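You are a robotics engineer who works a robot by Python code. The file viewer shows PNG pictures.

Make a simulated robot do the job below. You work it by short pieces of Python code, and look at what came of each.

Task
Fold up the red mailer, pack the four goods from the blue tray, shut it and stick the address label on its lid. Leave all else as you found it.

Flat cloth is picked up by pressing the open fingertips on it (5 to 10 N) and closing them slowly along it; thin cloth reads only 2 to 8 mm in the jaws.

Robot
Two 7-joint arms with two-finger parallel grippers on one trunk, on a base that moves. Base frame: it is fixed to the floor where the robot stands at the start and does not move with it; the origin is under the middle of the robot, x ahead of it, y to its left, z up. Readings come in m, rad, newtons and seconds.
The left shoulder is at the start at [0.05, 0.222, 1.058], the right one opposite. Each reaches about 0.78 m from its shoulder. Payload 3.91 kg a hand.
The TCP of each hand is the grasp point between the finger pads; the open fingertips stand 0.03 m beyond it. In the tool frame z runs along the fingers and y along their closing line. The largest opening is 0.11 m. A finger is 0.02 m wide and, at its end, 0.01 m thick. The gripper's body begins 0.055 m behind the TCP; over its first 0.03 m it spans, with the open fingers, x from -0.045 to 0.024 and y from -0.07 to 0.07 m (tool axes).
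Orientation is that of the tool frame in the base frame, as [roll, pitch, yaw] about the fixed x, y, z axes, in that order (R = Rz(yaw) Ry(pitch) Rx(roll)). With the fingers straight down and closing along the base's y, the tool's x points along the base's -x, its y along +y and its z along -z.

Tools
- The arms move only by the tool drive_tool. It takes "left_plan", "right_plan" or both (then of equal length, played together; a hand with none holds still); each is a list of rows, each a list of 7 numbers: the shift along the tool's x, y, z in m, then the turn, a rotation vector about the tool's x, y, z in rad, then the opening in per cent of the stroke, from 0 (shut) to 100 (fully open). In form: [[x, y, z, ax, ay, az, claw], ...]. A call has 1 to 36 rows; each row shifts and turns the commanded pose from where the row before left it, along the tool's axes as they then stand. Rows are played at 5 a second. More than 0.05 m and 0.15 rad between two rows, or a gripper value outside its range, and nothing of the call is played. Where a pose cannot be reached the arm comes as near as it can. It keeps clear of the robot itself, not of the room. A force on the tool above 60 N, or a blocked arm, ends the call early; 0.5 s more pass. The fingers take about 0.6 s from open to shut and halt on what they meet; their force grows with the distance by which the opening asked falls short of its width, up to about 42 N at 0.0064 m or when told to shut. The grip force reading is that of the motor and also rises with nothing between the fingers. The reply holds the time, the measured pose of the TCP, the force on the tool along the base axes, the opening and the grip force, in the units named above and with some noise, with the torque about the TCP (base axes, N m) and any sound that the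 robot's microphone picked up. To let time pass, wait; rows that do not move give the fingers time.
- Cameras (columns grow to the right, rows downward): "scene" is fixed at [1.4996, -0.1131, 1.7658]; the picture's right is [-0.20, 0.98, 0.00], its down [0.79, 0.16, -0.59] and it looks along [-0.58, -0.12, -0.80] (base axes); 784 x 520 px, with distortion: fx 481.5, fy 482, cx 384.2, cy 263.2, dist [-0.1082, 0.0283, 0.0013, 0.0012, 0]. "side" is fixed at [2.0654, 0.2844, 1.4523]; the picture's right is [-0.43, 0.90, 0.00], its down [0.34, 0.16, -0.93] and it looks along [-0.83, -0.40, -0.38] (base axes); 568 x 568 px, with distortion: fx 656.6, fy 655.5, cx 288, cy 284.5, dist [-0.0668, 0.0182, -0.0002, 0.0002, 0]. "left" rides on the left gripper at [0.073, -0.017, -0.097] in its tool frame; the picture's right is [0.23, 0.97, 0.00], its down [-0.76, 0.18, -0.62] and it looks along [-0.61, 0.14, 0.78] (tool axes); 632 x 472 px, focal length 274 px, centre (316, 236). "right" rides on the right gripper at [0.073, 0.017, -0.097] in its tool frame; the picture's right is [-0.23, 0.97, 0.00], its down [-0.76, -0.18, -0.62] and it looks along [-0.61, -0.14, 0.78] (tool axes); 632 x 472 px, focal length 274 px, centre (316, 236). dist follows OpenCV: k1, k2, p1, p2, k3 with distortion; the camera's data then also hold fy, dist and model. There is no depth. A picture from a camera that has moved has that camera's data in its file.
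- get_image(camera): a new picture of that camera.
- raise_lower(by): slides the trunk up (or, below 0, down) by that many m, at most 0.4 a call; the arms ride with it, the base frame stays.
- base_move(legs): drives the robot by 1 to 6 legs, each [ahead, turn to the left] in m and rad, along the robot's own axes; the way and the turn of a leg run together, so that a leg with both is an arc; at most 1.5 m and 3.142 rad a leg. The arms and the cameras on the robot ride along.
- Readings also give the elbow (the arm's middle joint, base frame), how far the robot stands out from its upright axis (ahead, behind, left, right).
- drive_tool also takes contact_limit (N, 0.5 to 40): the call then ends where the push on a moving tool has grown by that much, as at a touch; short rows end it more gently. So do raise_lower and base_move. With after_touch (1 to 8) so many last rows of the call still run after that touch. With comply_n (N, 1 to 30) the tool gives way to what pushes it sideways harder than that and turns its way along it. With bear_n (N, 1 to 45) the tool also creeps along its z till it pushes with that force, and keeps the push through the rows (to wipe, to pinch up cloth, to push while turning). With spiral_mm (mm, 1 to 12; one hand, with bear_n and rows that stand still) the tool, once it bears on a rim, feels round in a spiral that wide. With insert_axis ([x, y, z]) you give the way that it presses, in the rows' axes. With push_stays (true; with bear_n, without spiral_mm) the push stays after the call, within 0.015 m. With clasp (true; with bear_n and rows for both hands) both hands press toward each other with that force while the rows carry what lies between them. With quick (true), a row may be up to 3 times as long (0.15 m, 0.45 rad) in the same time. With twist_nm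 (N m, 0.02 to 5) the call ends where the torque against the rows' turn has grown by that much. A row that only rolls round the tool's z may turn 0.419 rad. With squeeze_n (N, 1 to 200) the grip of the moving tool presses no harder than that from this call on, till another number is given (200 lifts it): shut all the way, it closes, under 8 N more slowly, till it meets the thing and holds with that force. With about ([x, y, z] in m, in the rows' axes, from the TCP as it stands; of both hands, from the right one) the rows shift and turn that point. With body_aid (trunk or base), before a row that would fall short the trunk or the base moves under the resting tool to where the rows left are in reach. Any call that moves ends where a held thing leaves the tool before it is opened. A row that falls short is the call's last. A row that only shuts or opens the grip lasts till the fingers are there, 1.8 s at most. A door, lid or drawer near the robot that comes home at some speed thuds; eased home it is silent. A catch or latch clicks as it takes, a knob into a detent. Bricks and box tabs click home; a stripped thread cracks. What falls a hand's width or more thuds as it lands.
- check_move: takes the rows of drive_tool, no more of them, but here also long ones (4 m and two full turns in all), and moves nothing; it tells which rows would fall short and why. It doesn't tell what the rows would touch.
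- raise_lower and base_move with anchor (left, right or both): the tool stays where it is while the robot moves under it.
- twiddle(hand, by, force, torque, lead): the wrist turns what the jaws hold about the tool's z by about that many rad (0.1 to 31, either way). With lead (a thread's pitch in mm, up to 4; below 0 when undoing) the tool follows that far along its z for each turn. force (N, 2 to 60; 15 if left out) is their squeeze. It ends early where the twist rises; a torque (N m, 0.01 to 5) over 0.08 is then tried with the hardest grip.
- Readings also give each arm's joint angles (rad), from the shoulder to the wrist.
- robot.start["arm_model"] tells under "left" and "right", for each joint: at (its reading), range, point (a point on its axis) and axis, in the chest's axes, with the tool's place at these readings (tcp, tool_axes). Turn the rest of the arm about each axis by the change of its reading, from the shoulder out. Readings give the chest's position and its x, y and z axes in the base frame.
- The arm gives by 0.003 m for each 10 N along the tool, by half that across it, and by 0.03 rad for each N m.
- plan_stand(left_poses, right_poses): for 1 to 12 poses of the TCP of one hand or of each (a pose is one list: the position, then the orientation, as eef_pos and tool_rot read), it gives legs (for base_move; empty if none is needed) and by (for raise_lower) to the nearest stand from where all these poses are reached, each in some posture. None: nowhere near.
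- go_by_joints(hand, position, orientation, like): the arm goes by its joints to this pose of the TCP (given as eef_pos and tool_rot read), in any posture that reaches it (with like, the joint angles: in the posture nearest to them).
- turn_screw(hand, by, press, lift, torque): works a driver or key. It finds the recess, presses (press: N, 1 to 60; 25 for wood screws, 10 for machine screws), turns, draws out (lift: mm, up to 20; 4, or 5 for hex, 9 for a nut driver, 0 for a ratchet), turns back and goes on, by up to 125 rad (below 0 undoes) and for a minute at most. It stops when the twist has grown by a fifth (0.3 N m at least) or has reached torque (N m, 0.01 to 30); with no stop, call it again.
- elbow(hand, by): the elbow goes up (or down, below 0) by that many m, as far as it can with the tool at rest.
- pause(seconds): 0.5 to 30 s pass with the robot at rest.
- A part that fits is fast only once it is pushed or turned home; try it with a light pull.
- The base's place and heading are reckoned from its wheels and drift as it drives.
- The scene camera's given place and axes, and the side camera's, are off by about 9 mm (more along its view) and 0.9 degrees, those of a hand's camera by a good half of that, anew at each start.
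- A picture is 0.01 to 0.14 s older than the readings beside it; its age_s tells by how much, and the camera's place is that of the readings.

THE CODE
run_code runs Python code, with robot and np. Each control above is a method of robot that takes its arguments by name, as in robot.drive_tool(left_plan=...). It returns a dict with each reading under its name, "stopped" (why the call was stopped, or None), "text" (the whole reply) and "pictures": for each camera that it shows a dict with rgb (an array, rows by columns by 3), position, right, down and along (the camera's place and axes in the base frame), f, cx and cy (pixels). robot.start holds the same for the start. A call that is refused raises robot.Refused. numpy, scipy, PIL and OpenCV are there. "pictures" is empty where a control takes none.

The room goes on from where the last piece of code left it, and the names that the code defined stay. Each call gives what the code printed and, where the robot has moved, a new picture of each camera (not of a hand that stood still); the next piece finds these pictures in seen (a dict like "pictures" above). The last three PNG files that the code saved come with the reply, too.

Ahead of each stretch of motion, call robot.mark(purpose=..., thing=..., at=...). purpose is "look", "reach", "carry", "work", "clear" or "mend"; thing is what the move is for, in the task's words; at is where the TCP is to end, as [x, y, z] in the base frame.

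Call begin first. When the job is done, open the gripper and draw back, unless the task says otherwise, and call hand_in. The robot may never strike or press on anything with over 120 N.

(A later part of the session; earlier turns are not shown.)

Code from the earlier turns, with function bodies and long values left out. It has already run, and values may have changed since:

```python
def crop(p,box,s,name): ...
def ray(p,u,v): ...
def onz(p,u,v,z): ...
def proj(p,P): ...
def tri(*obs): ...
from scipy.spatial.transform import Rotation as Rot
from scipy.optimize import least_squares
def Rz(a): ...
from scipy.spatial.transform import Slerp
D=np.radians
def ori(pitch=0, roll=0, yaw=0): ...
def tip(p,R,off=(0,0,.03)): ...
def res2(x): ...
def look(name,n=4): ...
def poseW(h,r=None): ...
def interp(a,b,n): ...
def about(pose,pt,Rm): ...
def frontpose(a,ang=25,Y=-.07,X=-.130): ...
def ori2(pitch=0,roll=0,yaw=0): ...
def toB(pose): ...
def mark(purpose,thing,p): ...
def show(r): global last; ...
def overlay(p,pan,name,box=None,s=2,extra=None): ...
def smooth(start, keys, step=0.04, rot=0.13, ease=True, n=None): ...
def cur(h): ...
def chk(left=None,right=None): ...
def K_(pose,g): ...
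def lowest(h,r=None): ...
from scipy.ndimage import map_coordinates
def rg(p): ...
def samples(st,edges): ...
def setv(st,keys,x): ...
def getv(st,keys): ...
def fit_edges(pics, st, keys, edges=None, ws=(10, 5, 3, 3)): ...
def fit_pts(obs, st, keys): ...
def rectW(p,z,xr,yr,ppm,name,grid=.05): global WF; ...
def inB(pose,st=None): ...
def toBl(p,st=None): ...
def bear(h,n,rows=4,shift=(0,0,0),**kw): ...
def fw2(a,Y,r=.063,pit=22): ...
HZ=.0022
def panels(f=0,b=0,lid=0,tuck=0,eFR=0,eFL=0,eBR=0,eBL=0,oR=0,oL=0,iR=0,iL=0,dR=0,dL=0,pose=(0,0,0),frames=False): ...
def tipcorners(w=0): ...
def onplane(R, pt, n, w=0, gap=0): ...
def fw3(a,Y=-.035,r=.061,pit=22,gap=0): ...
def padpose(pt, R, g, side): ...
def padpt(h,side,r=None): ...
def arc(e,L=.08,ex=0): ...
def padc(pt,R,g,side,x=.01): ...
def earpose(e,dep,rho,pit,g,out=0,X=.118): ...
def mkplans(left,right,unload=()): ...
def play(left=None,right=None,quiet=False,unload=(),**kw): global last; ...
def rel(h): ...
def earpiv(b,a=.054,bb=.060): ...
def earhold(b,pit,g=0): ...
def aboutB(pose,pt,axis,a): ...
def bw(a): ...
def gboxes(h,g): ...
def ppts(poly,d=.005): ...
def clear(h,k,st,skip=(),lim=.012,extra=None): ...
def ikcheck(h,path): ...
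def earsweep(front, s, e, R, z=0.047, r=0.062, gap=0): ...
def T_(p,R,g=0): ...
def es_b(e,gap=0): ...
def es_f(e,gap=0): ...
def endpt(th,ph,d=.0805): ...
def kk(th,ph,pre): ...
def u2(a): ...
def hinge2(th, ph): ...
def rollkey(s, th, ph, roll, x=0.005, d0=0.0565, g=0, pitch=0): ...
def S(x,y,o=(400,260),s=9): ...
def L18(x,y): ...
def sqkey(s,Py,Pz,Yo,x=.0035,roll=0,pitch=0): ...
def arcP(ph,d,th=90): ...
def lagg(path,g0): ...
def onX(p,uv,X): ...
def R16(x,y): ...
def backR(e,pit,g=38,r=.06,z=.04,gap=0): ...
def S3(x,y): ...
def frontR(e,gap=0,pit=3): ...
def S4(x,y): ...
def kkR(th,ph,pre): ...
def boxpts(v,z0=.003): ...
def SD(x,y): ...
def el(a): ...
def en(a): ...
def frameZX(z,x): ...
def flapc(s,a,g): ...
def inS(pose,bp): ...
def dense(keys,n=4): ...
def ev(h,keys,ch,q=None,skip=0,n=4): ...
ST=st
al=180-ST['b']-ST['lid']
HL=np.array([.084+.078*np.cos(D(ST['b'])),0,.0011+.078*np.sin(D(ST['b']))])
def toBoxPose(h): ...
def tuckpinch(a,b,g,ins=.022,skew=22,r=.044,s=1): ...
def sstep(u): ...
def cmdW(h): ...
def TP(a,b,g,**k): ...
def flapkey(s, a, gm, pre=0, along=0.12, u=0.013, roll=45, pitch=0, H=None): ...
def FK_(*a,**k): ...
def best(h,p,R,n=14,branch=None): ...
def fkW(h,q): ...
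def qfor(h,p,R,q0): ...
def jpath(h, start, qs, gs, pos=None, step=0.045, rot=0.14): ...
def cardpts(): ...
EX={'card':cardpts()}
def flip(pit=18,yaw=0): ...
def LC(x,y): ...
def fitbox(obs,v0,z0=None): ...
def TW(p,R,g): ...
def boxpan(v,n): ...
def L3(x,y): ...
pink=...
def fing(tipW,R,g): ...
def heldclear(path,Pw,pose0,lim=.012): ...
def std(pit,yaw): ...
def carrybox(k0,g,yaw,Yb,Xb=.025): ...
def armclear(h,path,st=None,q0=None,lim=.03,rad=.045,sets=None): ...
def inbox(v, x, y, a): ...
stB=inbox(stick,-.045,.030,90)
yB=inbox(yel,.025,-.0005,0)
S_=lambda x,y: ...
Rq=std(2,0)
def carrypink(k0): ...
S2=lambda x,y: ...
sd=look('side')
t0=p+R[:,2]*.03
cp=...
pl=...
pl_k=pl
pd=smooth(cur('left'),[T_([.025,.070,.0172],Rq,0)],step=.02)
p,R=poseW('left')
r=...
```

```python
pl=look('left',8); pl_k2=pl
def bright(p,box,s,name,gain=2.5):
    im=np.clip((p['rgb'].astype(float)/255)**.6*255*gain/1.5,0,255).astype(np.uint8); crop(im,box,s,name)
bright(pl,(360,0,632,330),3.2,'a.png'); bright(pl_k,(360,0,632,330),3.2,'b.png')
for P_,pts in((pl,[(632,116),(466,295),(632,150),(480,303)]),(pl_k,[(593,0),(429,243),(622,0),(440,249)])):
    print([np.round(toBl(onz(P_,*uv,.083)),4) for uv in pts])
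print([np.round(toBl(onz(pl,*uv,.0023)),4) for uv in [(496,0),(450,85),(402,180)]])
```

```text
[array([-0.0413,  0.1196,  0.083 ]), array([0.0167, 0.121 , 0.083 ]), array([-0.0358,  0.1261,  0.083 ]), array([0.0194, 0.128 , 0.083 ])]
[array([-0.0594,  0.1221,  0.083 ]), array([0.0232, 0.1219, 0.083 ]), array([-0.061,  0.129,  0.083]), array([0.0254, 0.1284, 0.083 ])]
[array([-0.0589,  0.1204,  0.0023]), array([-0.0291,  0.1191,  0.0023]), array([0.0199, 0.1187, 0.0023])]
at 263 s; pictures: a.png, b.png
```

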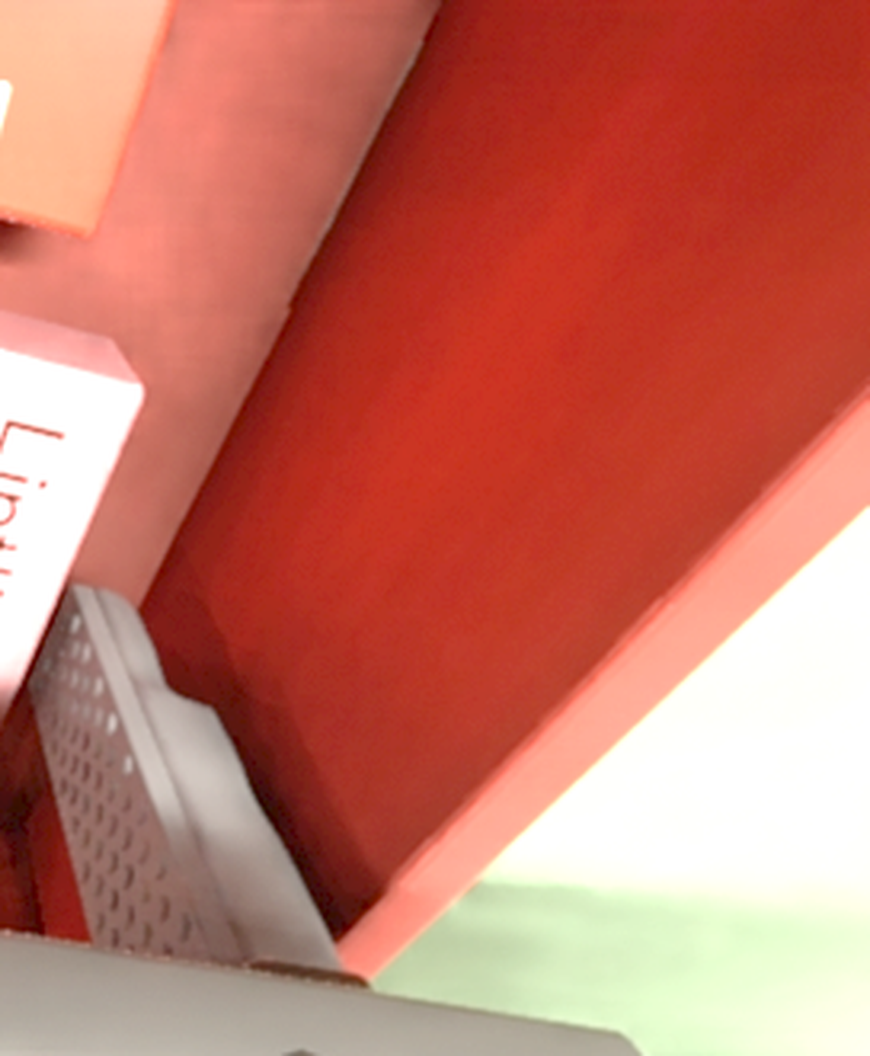

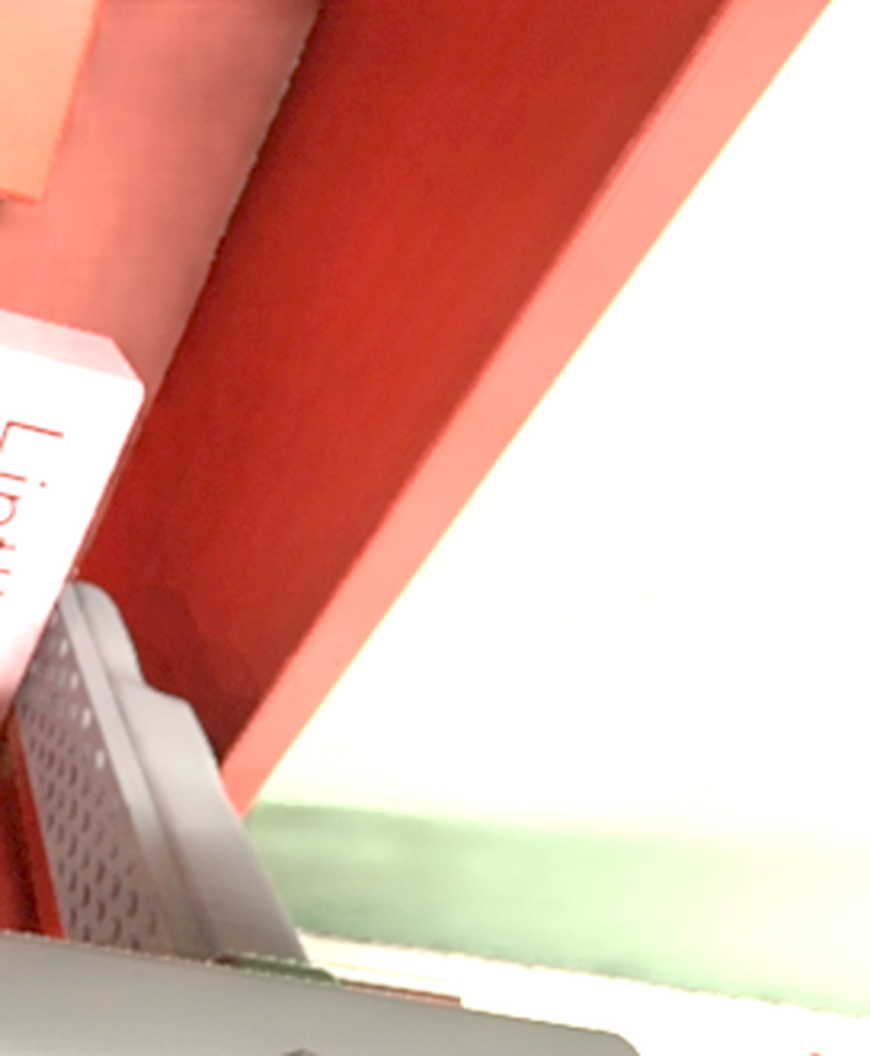

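```python
print(al,HL)
kw_=FK_(1,al,5,pre=-.016); print(toBl(kw_[0]+kw_[1][:,2]*.03))
p,R=poseW('left'); t0=toBl(p+R[:,2]*.03)
go=smooth(cur('left'),[T_(t0+[0,0,.04],std(2,0),56),T_([.022,.078,.105],ori(2,-3),50),T_([.035,.17,.15],ori(0,-24),15),T_([.085,.222,.185],ori(0,-41),0),kw_],step=.04,rot=.13)
print(len(go))
for i,k in enumerate(go):
    c=clear('left',k,ST,lim=.015,extra=EX)
    if c: print(i,c)
seq=[(al,5),(103,30),(100,50),(93,68),(85,82),(72,89),(60,93),(48,95),(36,96)]
LL=[FK_(1,a,g) for a,g in seq]; RR=[FK_(-1,a,g) for a,g in seq]
t=ikcheck('left',go+LL); print(np.round([x[0] for x in t][::3],2)); t=ikcheck('right',RR); print(np.round([x[0] for x in t],2))
armclear('left',go+LL)
chk(left=go+LL); chk(right=RR)
```

```text
107.66514238991884 [0.0914 0.     0.0788]
[0.125  0.2082 0.1879]
10
0 [('eBL', 'tip+', 12), ('eBL', 'f+', 6), ('oL', 'f+', 9), ('iL', 'tip+', 7), ('iL', 'f+', 1)]
1 [('eBL', 'tip+', 12), ('iL', 'tip+', 7), ('iL', 'f+', 12)]
9 [('dL', 'tip-', 13)]
left ik err 0.0001 min margins [1.18 0.87 0.95 0.19 1.27 0.47 0.49] at [ 3  0  0 18  0  1  9]
[[ 1.6   0.47 -1.62  1.82 -1.59  1.53 -1.65]
 [ 1.79  0.7  -1.56  1.92 -1.35  1.46 -1.78]
 [ 1.67  1.13 -1.38  1.87 -1.1   1.4  -2.24]
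 [ 1.53  1.04 -1.25  1.5  -0.97  1.4  -2.51]
 [ 1.5   1.11 -1.17  1.81 -1.01  1.3  -2.28]
 [ 1.41  1.16 -1.17  2.16 -1.14  1.11 -2.05]
 [ 1.21  1.22 -1.22  2.32 -1.34  0.93 -2.02]]
right ik err 0.0002 min margins [1.48 1.02 1.5  0.5  0.72 0.25 2.31] at [0 0 8 8 3 0 5]
[[ 1.49  0.62 -1.02  0.94  2.   -1.76  0.32]
 [ 1.47  0.76 -1.05  1.21  2.09 -1.68  0.44]
 [ 1.45  0.84 -1.06  1.38  2.13 -1.62  0.53]
 [ 1.42  0.9  -1.06  1.56  2.15 -1.54  0.61]
 [ 1.39  0.94 -1.06  1.69  2.14 -1.48  0.66]
 [ 1.32  1.01 -1.05  1.83  2.13 -1.4   0.69]
 [ 1.25  1.06 -1.05  1.92  2.11 -1.34  0.69]
 [ 1.18  1.1  -1.05  1.98  2.08 -1.29  0.67]
 [ 1.11  1.12 -1.06  2.01  2.05 -1.23  0.63]]
0 [0.051 0.457 0.268] [('tuck', 30)]
1 [0.048 0.461 0.297] [('tuck', 26)]
check: every row is in reach
check: every row is in reach
at 263 s; pictures: scene, side
```

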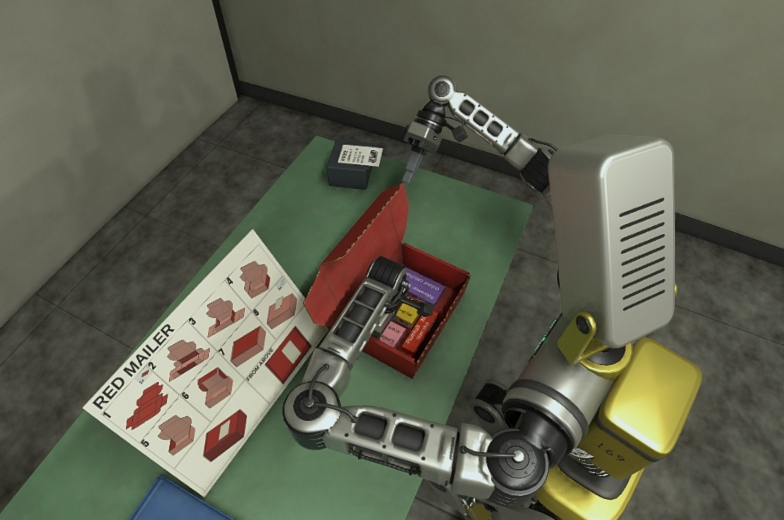

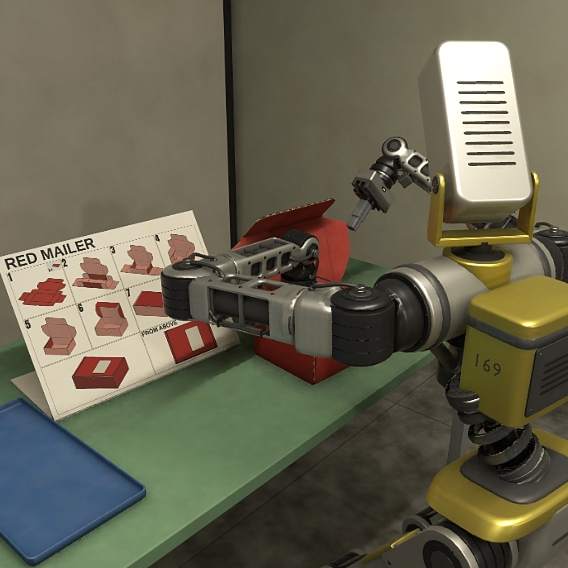

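```python
go=smooth(cur('left'),[T_(t0+[0,-.0015,.025],std(2,0),56),T_([.022,.068,.095],ori(2,-1),48),T_([.024,.10,.125],ori(1,-8),30),T_([.04,.18,.155],ori(0,-26),5),T_([.085,.222,.185],ori(0,-41),0),kw_],step=.04,rot=.13)
for i,k in enumerate(go):
    c=clear('left',k,ST,lim=.008,extra=EX)
    if c: print(i,c)
mark('reach','left dust flap of the mailer lid',kw_[0])
r=play(left=go); rel('left'); rel('right')
pl=look('left'); pr=look('right'); ps=look('scene'); sd=look('side')
pan={k:v for k,v in panels(**ST).items() if k in('lid','tuck','dL','dR','oL','oR','front','back')}
overlay(pl,pan,'a.png',s=1.6); overlay(pr,pan,'b.png',s=1.6); overlay(ps,pan,'c.png',box=(280,150,500,390),s=4.5)
```

```text
0 [('eBL', 'f+', 7), ('iL', 'f+', 2)]
t 265.4 stopped: None
left tcp [0.193  0.3145 0.2078] tip [0.1909 0.2934 0.1866] F [0.3 0.9 0.3] T [-0.01 -0.01  0.  ] open 0.0262 grip 0.1 q [ 1.44  1.02 -1.11  1.5  -1.03  1.44 -2.48]
right tcp [ 0.1582 -0.1402  0.2082] tip [ 0.16   -0.1192  0.1869] F [ 0.2 -0.  -0.8] T [-0.04  0.06 -0.02] open 0.0 grip 32.9 q [ 1.46  0.59 -0.92  0.85  1.9  -1.83  0.27]
  >> left joints allow a turn about the tool's z of: [0.524, -5.934]
  >> stops so far: 1, the hardest at 79 N
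left tip in blank [0.1259 0.2065 0.1866] yaw,pitch,roll [ -0.2  -0.6 -45. ]
right tip in blank [ 0.1311 -0.2072  0.1869] yaw,pitch,roll [-0.1 -0.2 44.6]
at 267 s; pictures: scene, left, side, a.png, b.png, c.png
```

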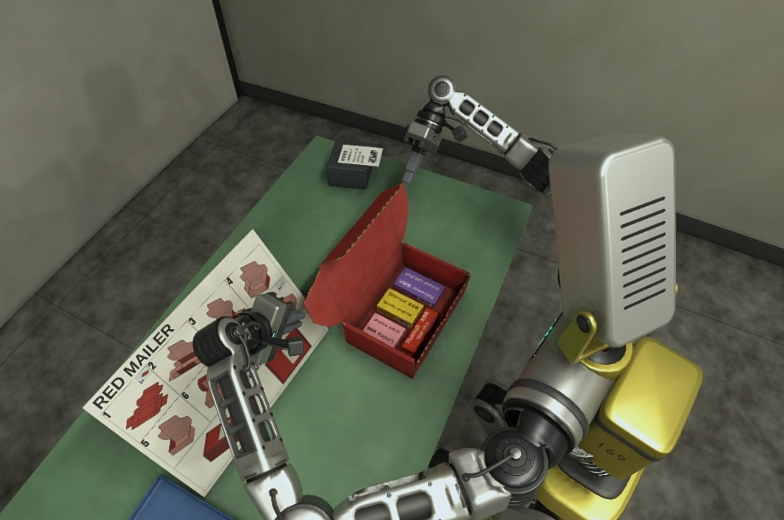

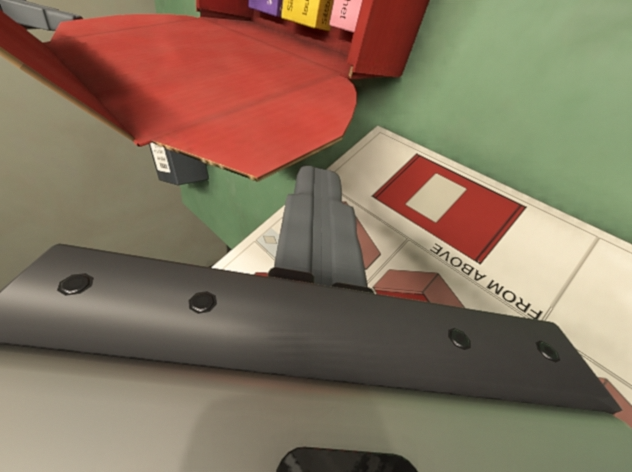

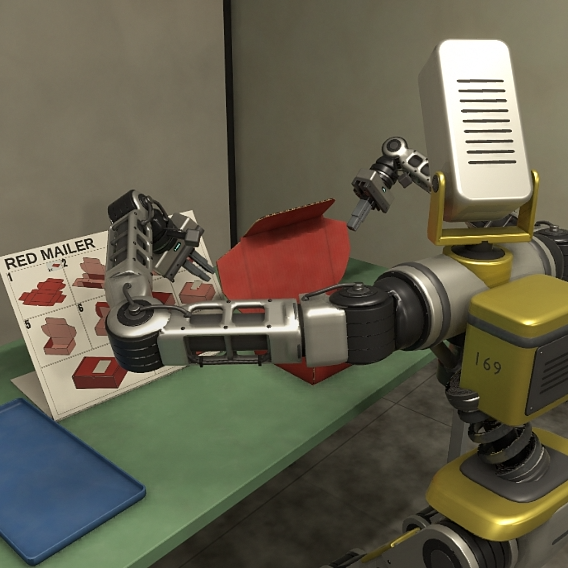

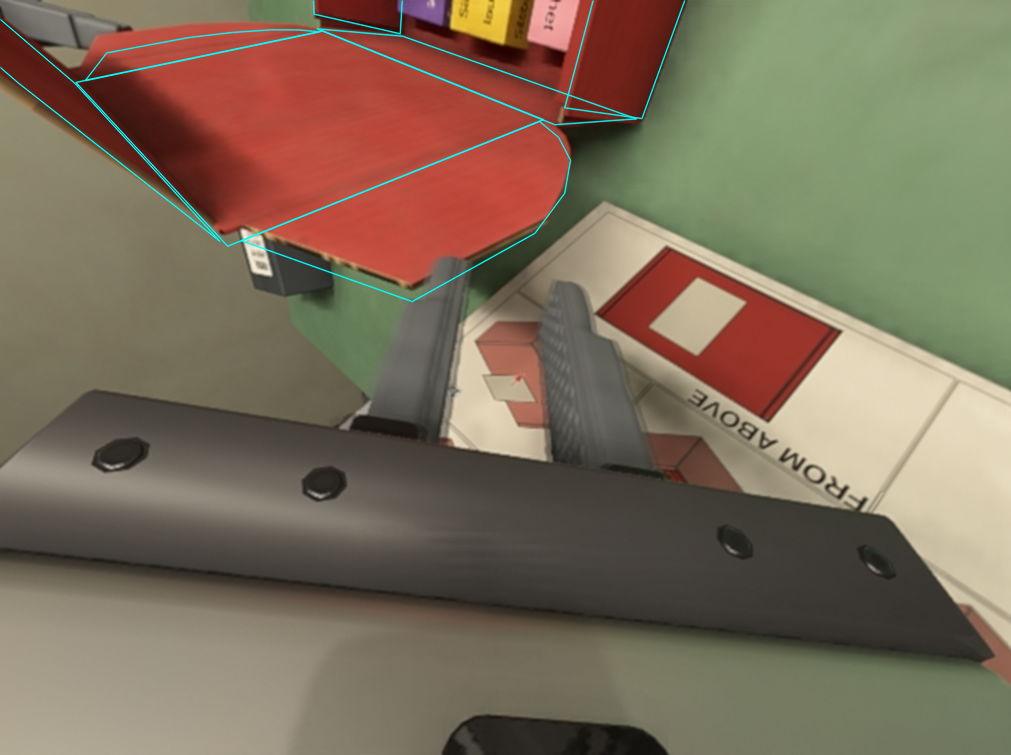

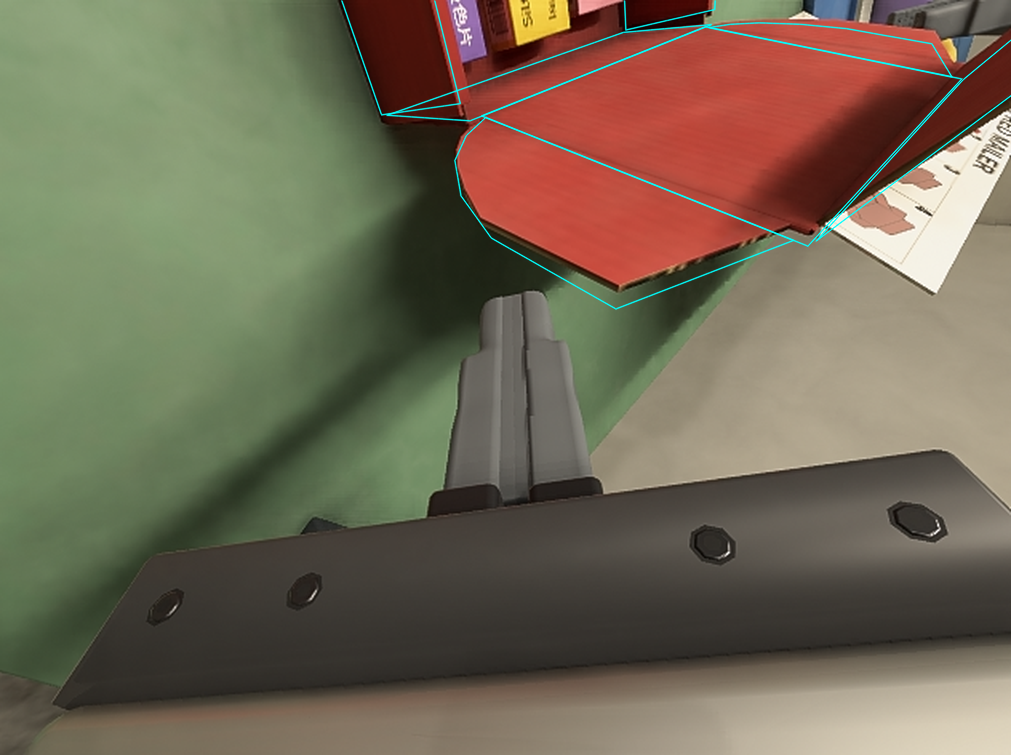

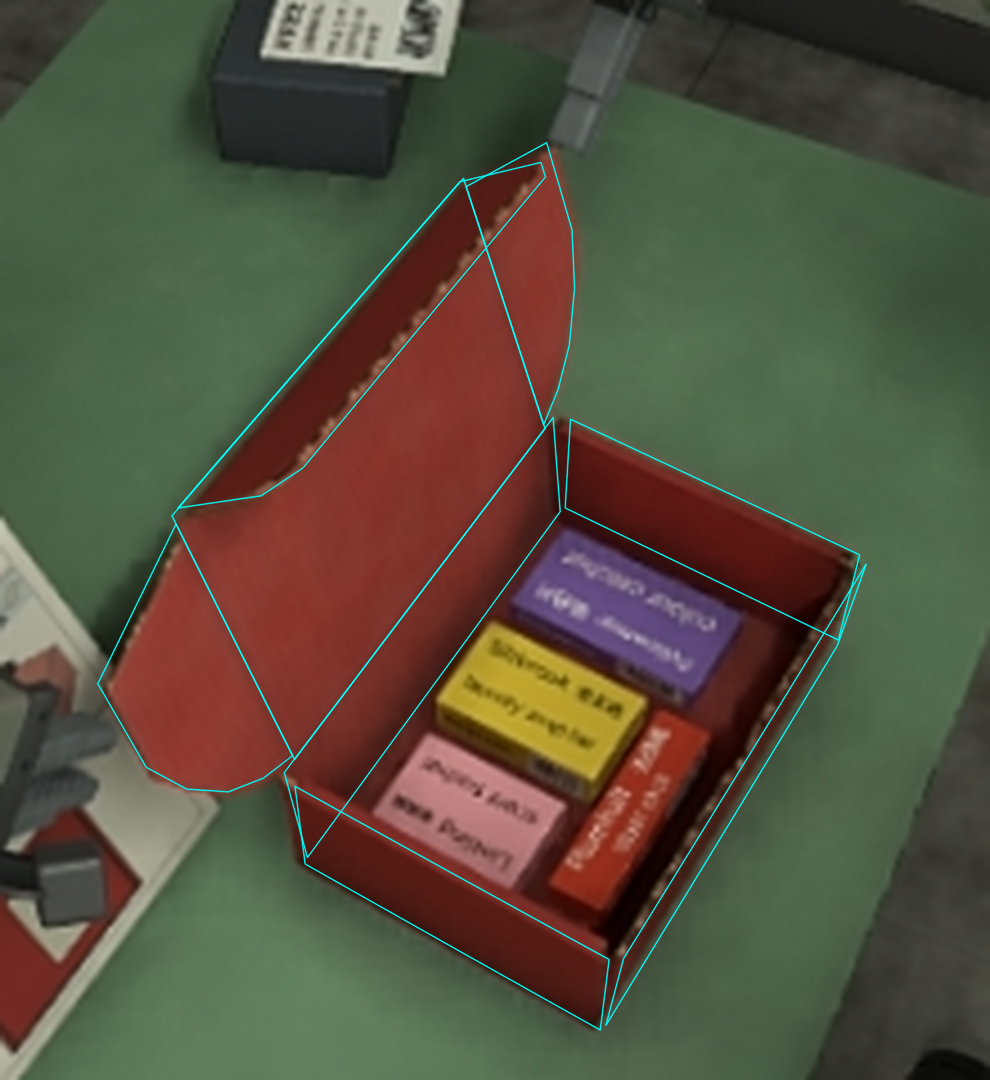

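```python
pl=look('left',6); pr=look('right',6); ps=look('scene',6); sd=look('side',6)
crop(pl,(0,0,380,200),2.7,'a.png'); crop(pr,(260,0,632,200),2.7,'b.png'); crop(sd,(190,180,390,320),5,'c.png')
```

```text
at 267 s; pictures: a.png, b.png, c.png
```

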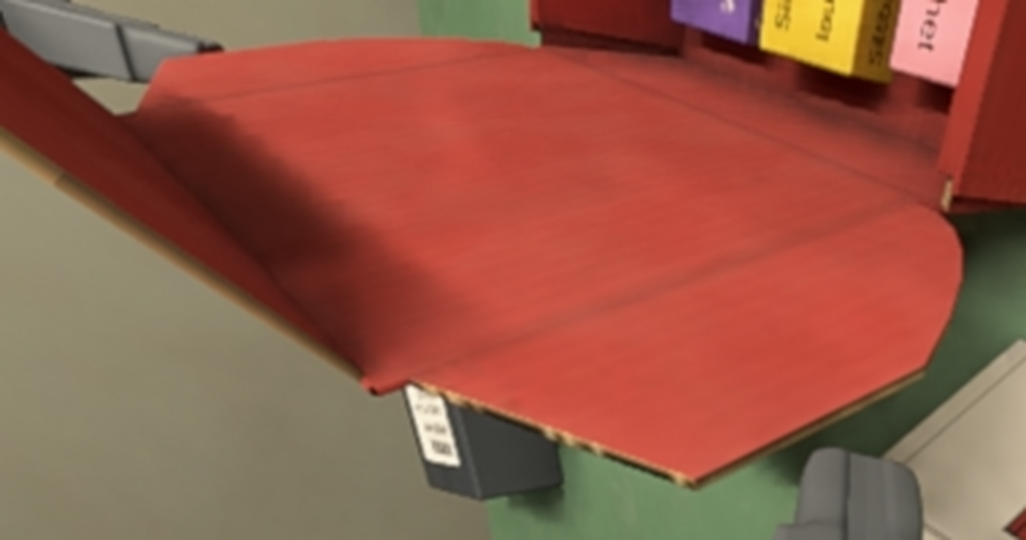

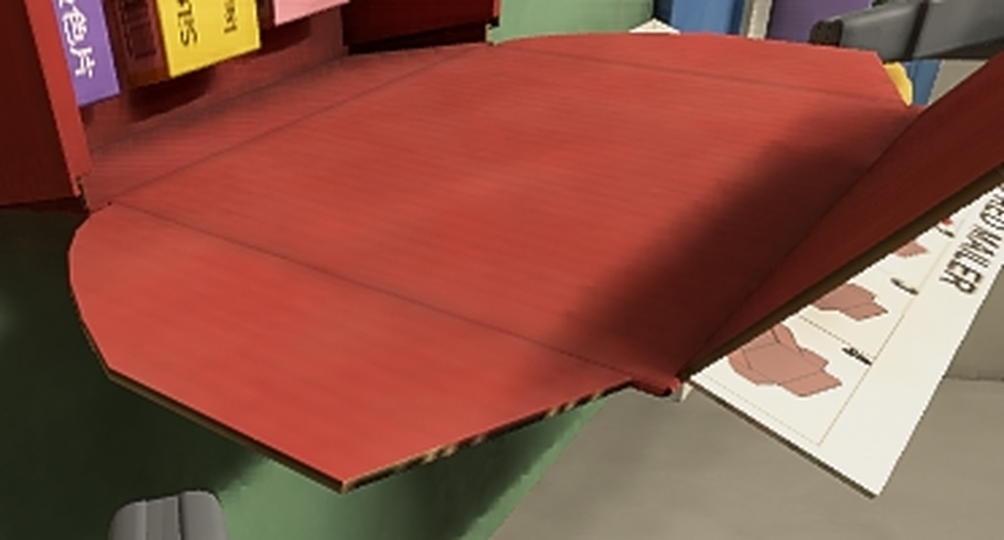

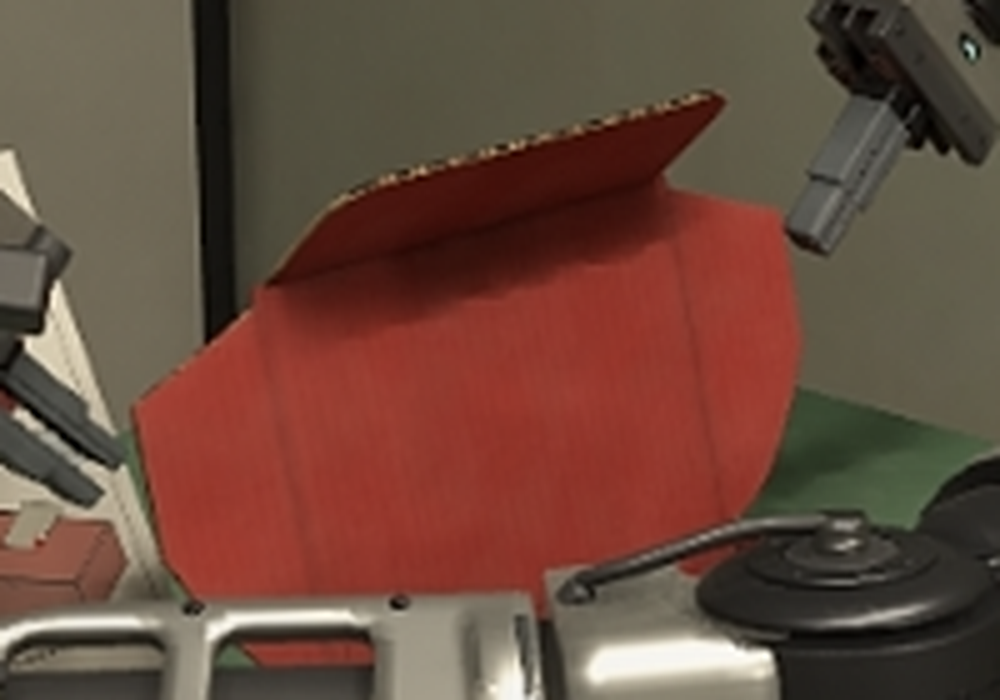

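```python
A=lambda x,y:(pl,*S(x,y,(0,0),2.7)); Bp=lambda x,y:(pr,*S(x,y,(260,0),2.7)); Cs=lambda x,y:(sd,*S(x,y,(190,180),5)); Ds=lambda x,y:(ps,*S(x,y,(280,150),4.5))
pts={'flapL top':[A(692,484),Bp(878,54),Cs(134,406),Ds(109,688)],'flapR top':[A(161,60),Bp(344,488),Cs(783,214),Ds(553,146)],
 'rootL':[A(412,383),Cs(254,308)],'rootR':[A(136,112),Bp(632,386),Cs(672,188)],'lidL':[A(373,390),Cs(258,288),Ds(180,514)],'lidR':[Bp(672,392),A(115,117),Ds(466,181)],
 'flapL low':[A(925,374),Ds(150,765)],'flapR low':[Bp(110,373),Ds(578,232)],'hingeL':[A(925,207),Bp(492,44),Ds(288,760)],'hingeR':[Bp(108,206),A(532,48),Ds(548,420)]}
X={}
for n,o in pts.items():
    P_,e=tri(*o); X[n]=toBl(P_); print(n,np.round(X[n],4),e)
    if len(o)>2 and o[0][0] is not sd and o[1][0] is not sd and o[1][0] is not ps: print('   hands only',np.round(toBl(tri(*o[:2])[0]),4))
print(robot.get_image(camera='side').keys())
```

```text
flapL top [0.1277 0.1872 0.2079] [0.0007, 0.0006, 0.0008, 0.0005]
   hands only [0.1276 0.187  0.2081]
flapR top [ 0.1292 -0.185   0.2079] [0.0031, 0.001, 0.0017, 0.002]
   hands only [ 0.1274 -0.1888  0.2094]
rootL [0.133  0.1235 0.2318] [0.0006, 0.0006]
rootR [ 0.1355 -0.1182  0.2312] [0.0015, 0.0009, 0.001]
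   hands only [ 0.1348 -0.1215  0.2316]
lidL [0.1387 0.1154 0.2371] [0.0011, 0.0012, 0.0009]
lidR [ 0.1377 -0.1153  0.238 ] [0.0007, 0.002, 0.0018]
   hands only [ 0.1365 -0.1189  0.2381]
flapL low [0.1178 0.1816 0.1419] [0.0028, 0.0028]
flapR low [ 0.1144 -0.1877  0.1513] [0.0017, 0.0017]
hingeL [0.0933 0.1201 0.08  ] [0.0009, 0.0007, 0.0013]
   hands only [0.0929 0.1208 0.0795]
hingeR [ 0.0931 -0.1213  0.0826] [0.0012, 0.0009, 0.0008]
   hands only [ 0.0933 -0.1219  0.083 ]
dict_keys(['stopped', 'text', 'taken', 'pictures'])
at 267 s; pictures: none, as the robot has not moved
```

```python
from scipy.ndimage import gaussian_filter
def linefit(p,a,b,mode,w=4):
    a=np.array(a);b=np.array(b); t=(b-a)/np.linalg.norm(b-a); n=np.array([-t[1],t[0]]); ss=np.arange(-w,w+.01,.1)
    rgb=p['rgb'].astype(float); im=rgb[...,0] if mode=='dark' else rgb[...,0]-rgb[...,1]
    out=[]
    for u0,u1 in((0,.34),(.33,.67),(.66,1)):
        pr_=np.mean([map_coordinates(im,(a+(b-a)*u+ss[:,None]*n)[:,::-1].T,order=3) for u in np.linspace(u0,u1,25)],0)
        if mode=='dark':
            pr_=pr_-np.polyval(np.polyfit(ss,pr_,1),ss); s=ss[10+np.argmin(gaussian_filter(pr_,4)[10:-10])]
        else:
            s=ss[np.argmax(np.abs(np.gradient(gaussian_filter(pr_,4))))]
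        out.append(a+(b-a)*(u0+u1)/2+s*n)
    out=np.array(out); r=np.array([ray(p,*q)[1] for q in out]); N=np.linalg.svd(r)[2][-1]
    return p['position'],N
def isect(l1,l2,z):
    P_=np.linalg.solve(np.array([l1[1],l2[1],[0,0,1]]),[l1[1]@l1[0],l2[1]@l2[0],z]); return toBl(P_)
a_=lambda x,y:A(x,y)[1:]; b_=lambda x,y:Bp(x,y)[1:]
Ln={'creaseL':(linefit(pl,a_(470,358),a_(880,215),'dark'),linefit(pr,b_(560,53),b_(830,93),'dark',2.5)),
'creaseR':(linefit(pl,a_(230,97),a_(480,58),'dark',2.5),linefit(pr,b_(150,218),b_(540,350),'dark')),
'edgeL':(linefit(pl,a_(705,472),a_(915,372),'edge',3),linefit(pr,b_(740,37),b_(805,44),'edge',2.5)),
'edgeR':(linefit(pl,a_(230,51),a_(310,43),'edge',2.5),linefit(pr,b_(120,372),b_(335,476),'edge',3))}
for n,(l1,l2) in Ln.items(): print(n,[np.round(isect(l1,l2,z),4) for z in(.12,.17,.18,.21)])
print('HZ',HZ)
```

```text
creaseL [array([0.1032, 0.1177, 0.12  ]), array([0.1169, 0.1185, 0.17  ]), array([0.1196, 0.1186, 0.18  ]), array([0.1278, 0.1191, 0.21  ])]
creaseR [array([ 0.103 , -0.1203,  0.12  ]), array([ 0.1168, -0.12  ,  0.17  ]), array([ 0.1195, -0.1199,  0.18  ]), array([ 0.1277, -0.1197,  0.21  ])]
edgeL [array([0.1029, 0.1866, 0.12  ]), array([0.1163, 0.1874, 0.17  ]), array([0.119 , 0.1876, 0.18  ]), array([0.127, 0.188, 0.21 ])]
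edgeR [array([ 0.1024, -0.1888,  0.12  ]), array([ 0.1161, -0.1885,  0.17  ]), array([ 0.1189, -0.1884,  0.18  ]), array([ 0.1271, -0.1883,  0.21  ])]
HZ 0.0022
at 267 s; pictures: none, as the robot has not moved
```

```python
HL=np.array([.0928,0,.079]); al=105.3; YC=-.0007
ST.update(lid=180-al-ST['b'],dL=.5,dR=.5)
def edgept(s,a,gm,along=.12): return HL+along*el(a)+[0,YC+s*.1192,0]+.069*(np.sin(D(gm))*en(a)+[0,s*np.cos(D(gm)),0])
def fkey(s,e,yaw,u=.013,roll=45):
    # the inner fingertip's rounded edge touches point e; u of the finger's width lies behind e
    M=Rz(D(s*yaw)); R=M@ori(0,-s*roll,0); cc=e+M@np.array([u-.01,s*.005,0])
    return K_(inB(tip(cc,R,(0,-s*.005,.025))),0)
def tipb(k): return np.round(toBl(k[0]+k[1][:,2]*.03),4)
P1={}
for h,s in(('left',1),('right',-1)):
    e=edgept(s,al,.5)
    ks=[fkey(s,e+[x,s*y,0],8) for x,y in((.006,.007),(.003,.003),(-.003,-.003),(-.013,-.006))]
    k0=cur(h); P1[h]=[((k0[0]+ks[0][0])/2+(0,0,0),Slerp([0,1],Rot.from_matrix([k0[1],ks[0][1]]))(.6).as_matrix(),0)]+ks
    print(h,tipb(k0),[tipb(k) for k in P1[h]])
    for k in P1[h]: print(clear(h,k,ST,lim=.02,extra=EX),end=' ')
    print()
chk(**P1)
```

```text
left [0.1259 0.2065 0.1866] [array([0.1294, 0.2031, 0.1872]), array([0.1322, 0.1999, 0.1878]), array([0.1292, 0.1959, 0.1878]), array([0.1232, 0.1899, 0.1878]), array([0.1132, 0.1869, 0.1878])]
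[('dL', 'tip+', 14), ('dL', 'tip-', 8), ('dL', 'f-', 18)] [('dL', 'tip+', 11), ('dL', 'tip-', 3), ('dL', 'f-', 14)] [('dL', 'tip+', 7), ('dL', 'tip-', 0), ('dL', 'f-', 11)] [('dL', 'tip+', 2), ('dL', 'tip-', -4), ('dL', 'f+', 16), ('dL', 'f-', 6)] [('dL', 'tip+', 1), ('dL', 'tip-', -2), ('dL', 'f+', 15), ('dL', 'f-', 6)] 
right [ 0.1311 -0.2072  0.1869] [array([ 0.1319, -0.2042,  0.1874]), array([ 0.1322, -0.2013,  0.1878]), array([ 0.1292, -0.1973,  0.1878]), array([ 0.1232, -0.1913,  0.1878]), array([ 0.1132, -0.1883,  0.1878])]
[('dR', 'tip+', 8), ('dR', 'tip-', 15), ('dR', 'f+', 19)] [('dR', 'tip+', 5), ('dR', 'tip-', 12), ('dR', 'f+', 16)] [('dR', 'tip+', 1), ('dR', 'tip-', 8), ('dR', 'f+', 12)] [('dR', 'tip+', -3), ('dR', 'tip-', 3), ('dR', 'f+', 8), ('dR', 'f-', 18)] [('dR', 'tip+', -2), ('dR', 'tip-', 2), ('dR', 'f+', 7), ('dR', 'f-', 16)] 
check: every row is in reach
at 267 s; pictures: scene, side
```

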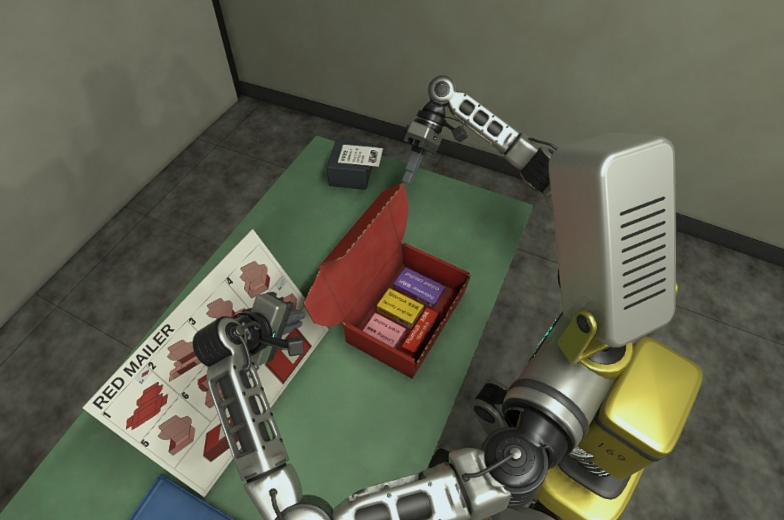

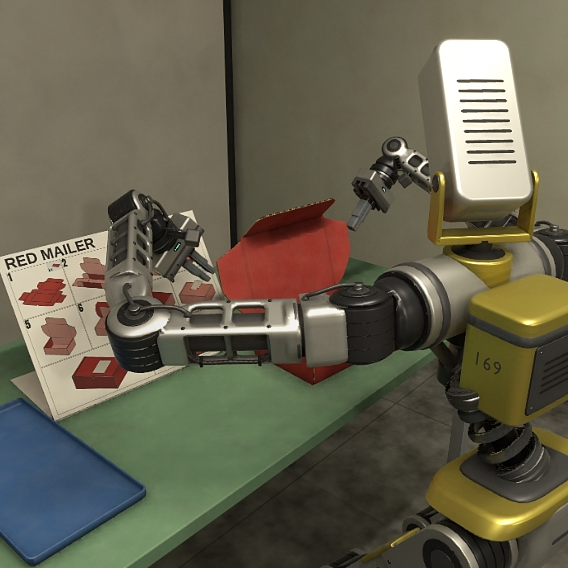

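```python
mark('work','dust flaps of the mailer lid',P1['left'][-1][0])
r=play(**P1); rel('left'); rel('right')
pl=look('left'); pr=look('right'); ps=look('scene'); sd=look('side')
crop(ps,(280,150,500,390),4.5,'c.png')
```

```text
t 268.2 stopped: None
left tcp [0.1752 0.2989 0.2121] tip [0.1765 0.2777 0.1909] F [1.9 8.5 2.9] T [ 0.02 -0.02  0.02] open 0.0003 grip 3.0 q [ 1.43  1.09 -1.11  1.7  -1.11  1.29 -2.25]
right tcp [ 0.1393 -0.1247  0.2127] tip [ 0.1443 -0.1041  0.1915] F [ 1.4 -7.1  3.9] T [ 0.02 -0.05 -0.04] open 0.0 grip 32.6 q [ 1.36  0.72 -0.86  1.19  1.92 -1.67  0.54]
  >> left joints allow a turn about the tool's z of: [0.698, -5.411]
  >> right joints allow a turn about the tool's z of: [2.443, -3.491]
  >> stops so far: 1, the hardest at 79 N
left tip in blank [0.113  0.1896 0.1909] yaw,pitch,roll [  8.3   0.4 -45. ]
right tip in blank [ 0.1141 -0.1936  0.1915] yaw,pitch,roll [-8.4  0.4 45. ]
at 268 s; pictures: scene, right, left, side, c.png
```

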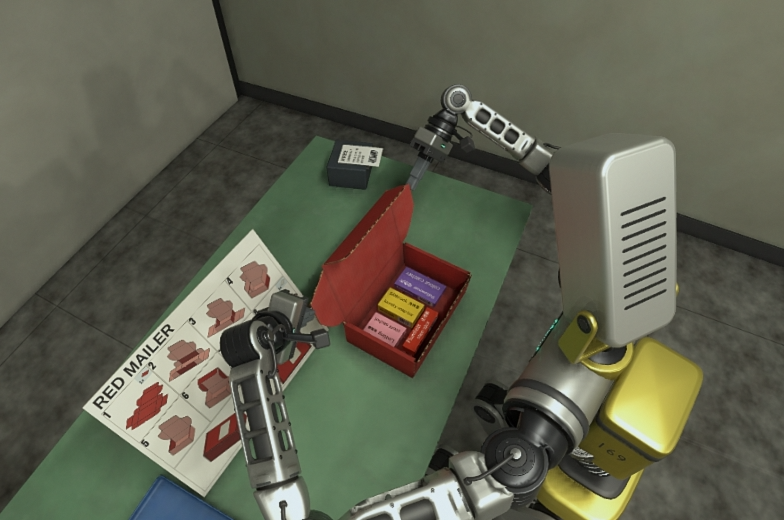

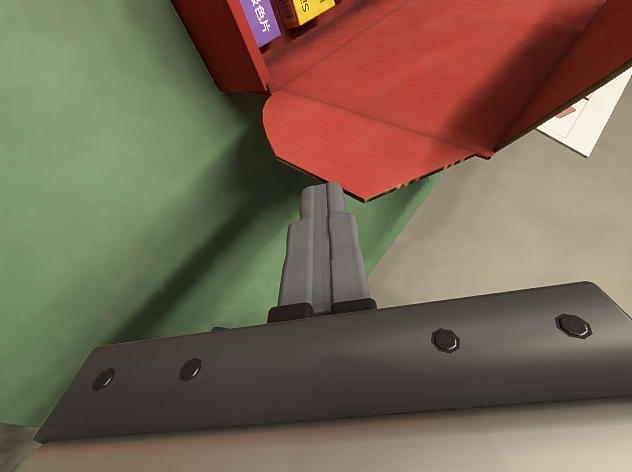

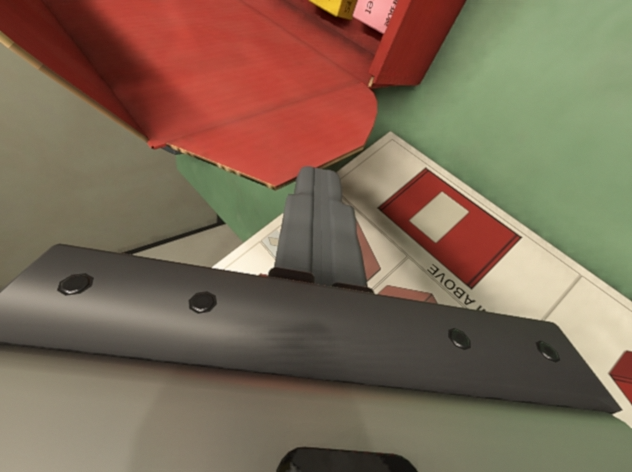

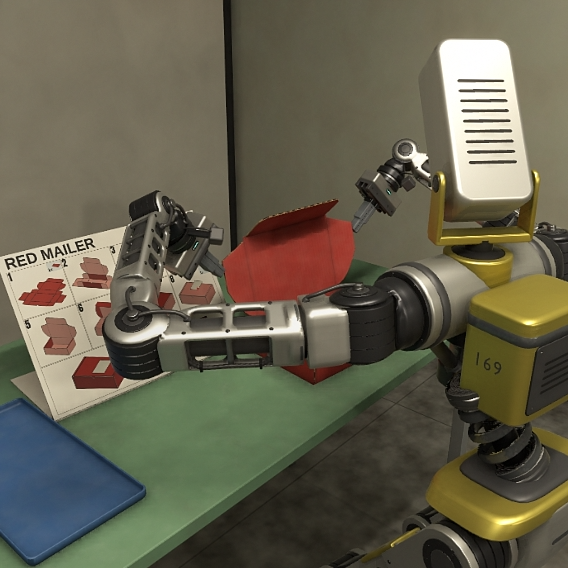

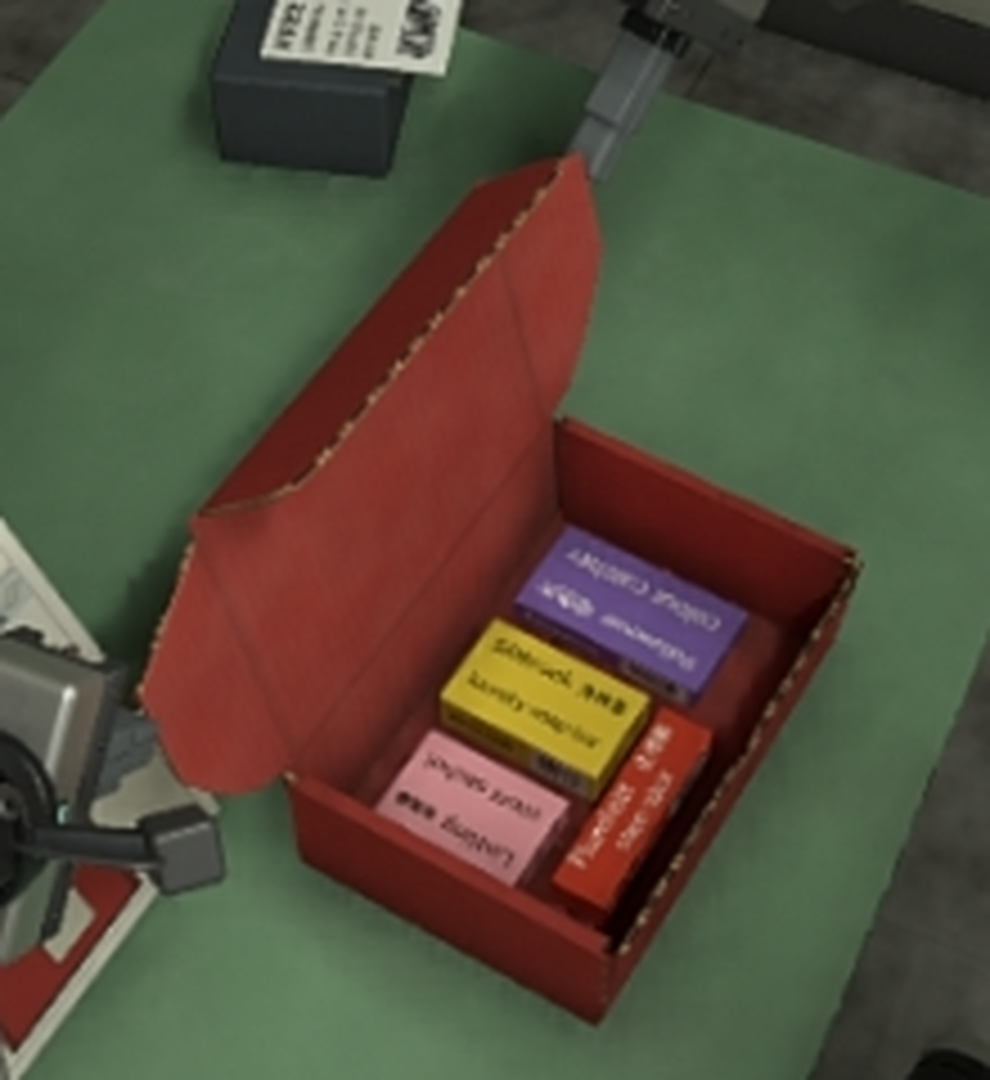

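```python
def lidpts(a,gL,gR,H,pose=None,tk=67):
    # inner-face points of lid, flaps and tuck in W
    out={}
    for n,s,g in(('L',1,gL),('R',-1,gR)):
        f=np.sin(D(g))*en(a)+[0,s*np.cos(D(g)),0]
        out['d'+n]=np.array([H+u*el(a)+[0,YC+s*.1192,0]+d*f for u,d in((.003,0),(.010,.018),(.024,.038),(.048,.056),(.078,.069),(.1345,.069),(.159,0))])
    out['lid']=np.array([H+u*el(a)+[0,YC+y,0] for u,y in((0,-.117),(.165,-.117),(.165,.117),(0,.117))])
    out['tuck']=np.array([H+.165*el(a)+v*el(a-tk)+[0,YC+y,0] for v,y in((0,-.113),(.058,-.111),(.072,-.096),(.072,.096),(.058,.111),(0,.113))])
    pose=ST['pose'] if pose is None else pose
    return {k:v@Rz(D(pose[2])).T+[pose[0],pose[1],0] for k,v in out.items()}
def fitlid(obs,x0,free):
    x0=dict(x0)
    def mk(v):
        x={**x0,**dict(zip(free,v))}; return x,lidpts(x['a'],x['gL'],x['gR'],np.array([x['hx']/1000,0,x['hz']/1000]),(x['px']/1000,x['py']/1000,x['pa']),x['tk'])
    def f(v):
        x,pan=mk(v); r=[]
        for p,n,c,uv in obs:
            w=1.5 if p['f']>400 else 1
            if isinstance(c,tuple):
                o,d=ray(p,*uv); a,b=pan[n][c[0]],pan[n][c[1]]; m=np.cross(a-o,b-o); r.append(w*p['f']*d@m/np.linalg.norm(m))
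            else: r+=list(w*(proj(p,pan[n][c])[0]-uv))
        r+=[(x[k]-x0[k])*w for k,w in(('px',.3),('py',.3),('pa',1),('hx',.3),('hz',.5)) if k in free]
        return np.array(r)
    o=least_squares(f,[x0[k] for k in free],loss='soft_l1'); x,pan=mk(o.x); print({k:round(float(v),1) for k,v in x.items()},np.round(o.fun,1)); return x,pan
LX=dict(a=103,gL=15,gR=15,hx=92,hz=79,px=47.5,py=98.7,pa=-5,tk=67)
crop(pl,(100,0,460,220),2.8,'a.png'); crop(pr,(200,0,560,220),2.8,'b.png'); crop(sd,(190,180,390,320),5,'c.png')
```

```text
at 268 s; pictures: a.png, b.png, c.png
```

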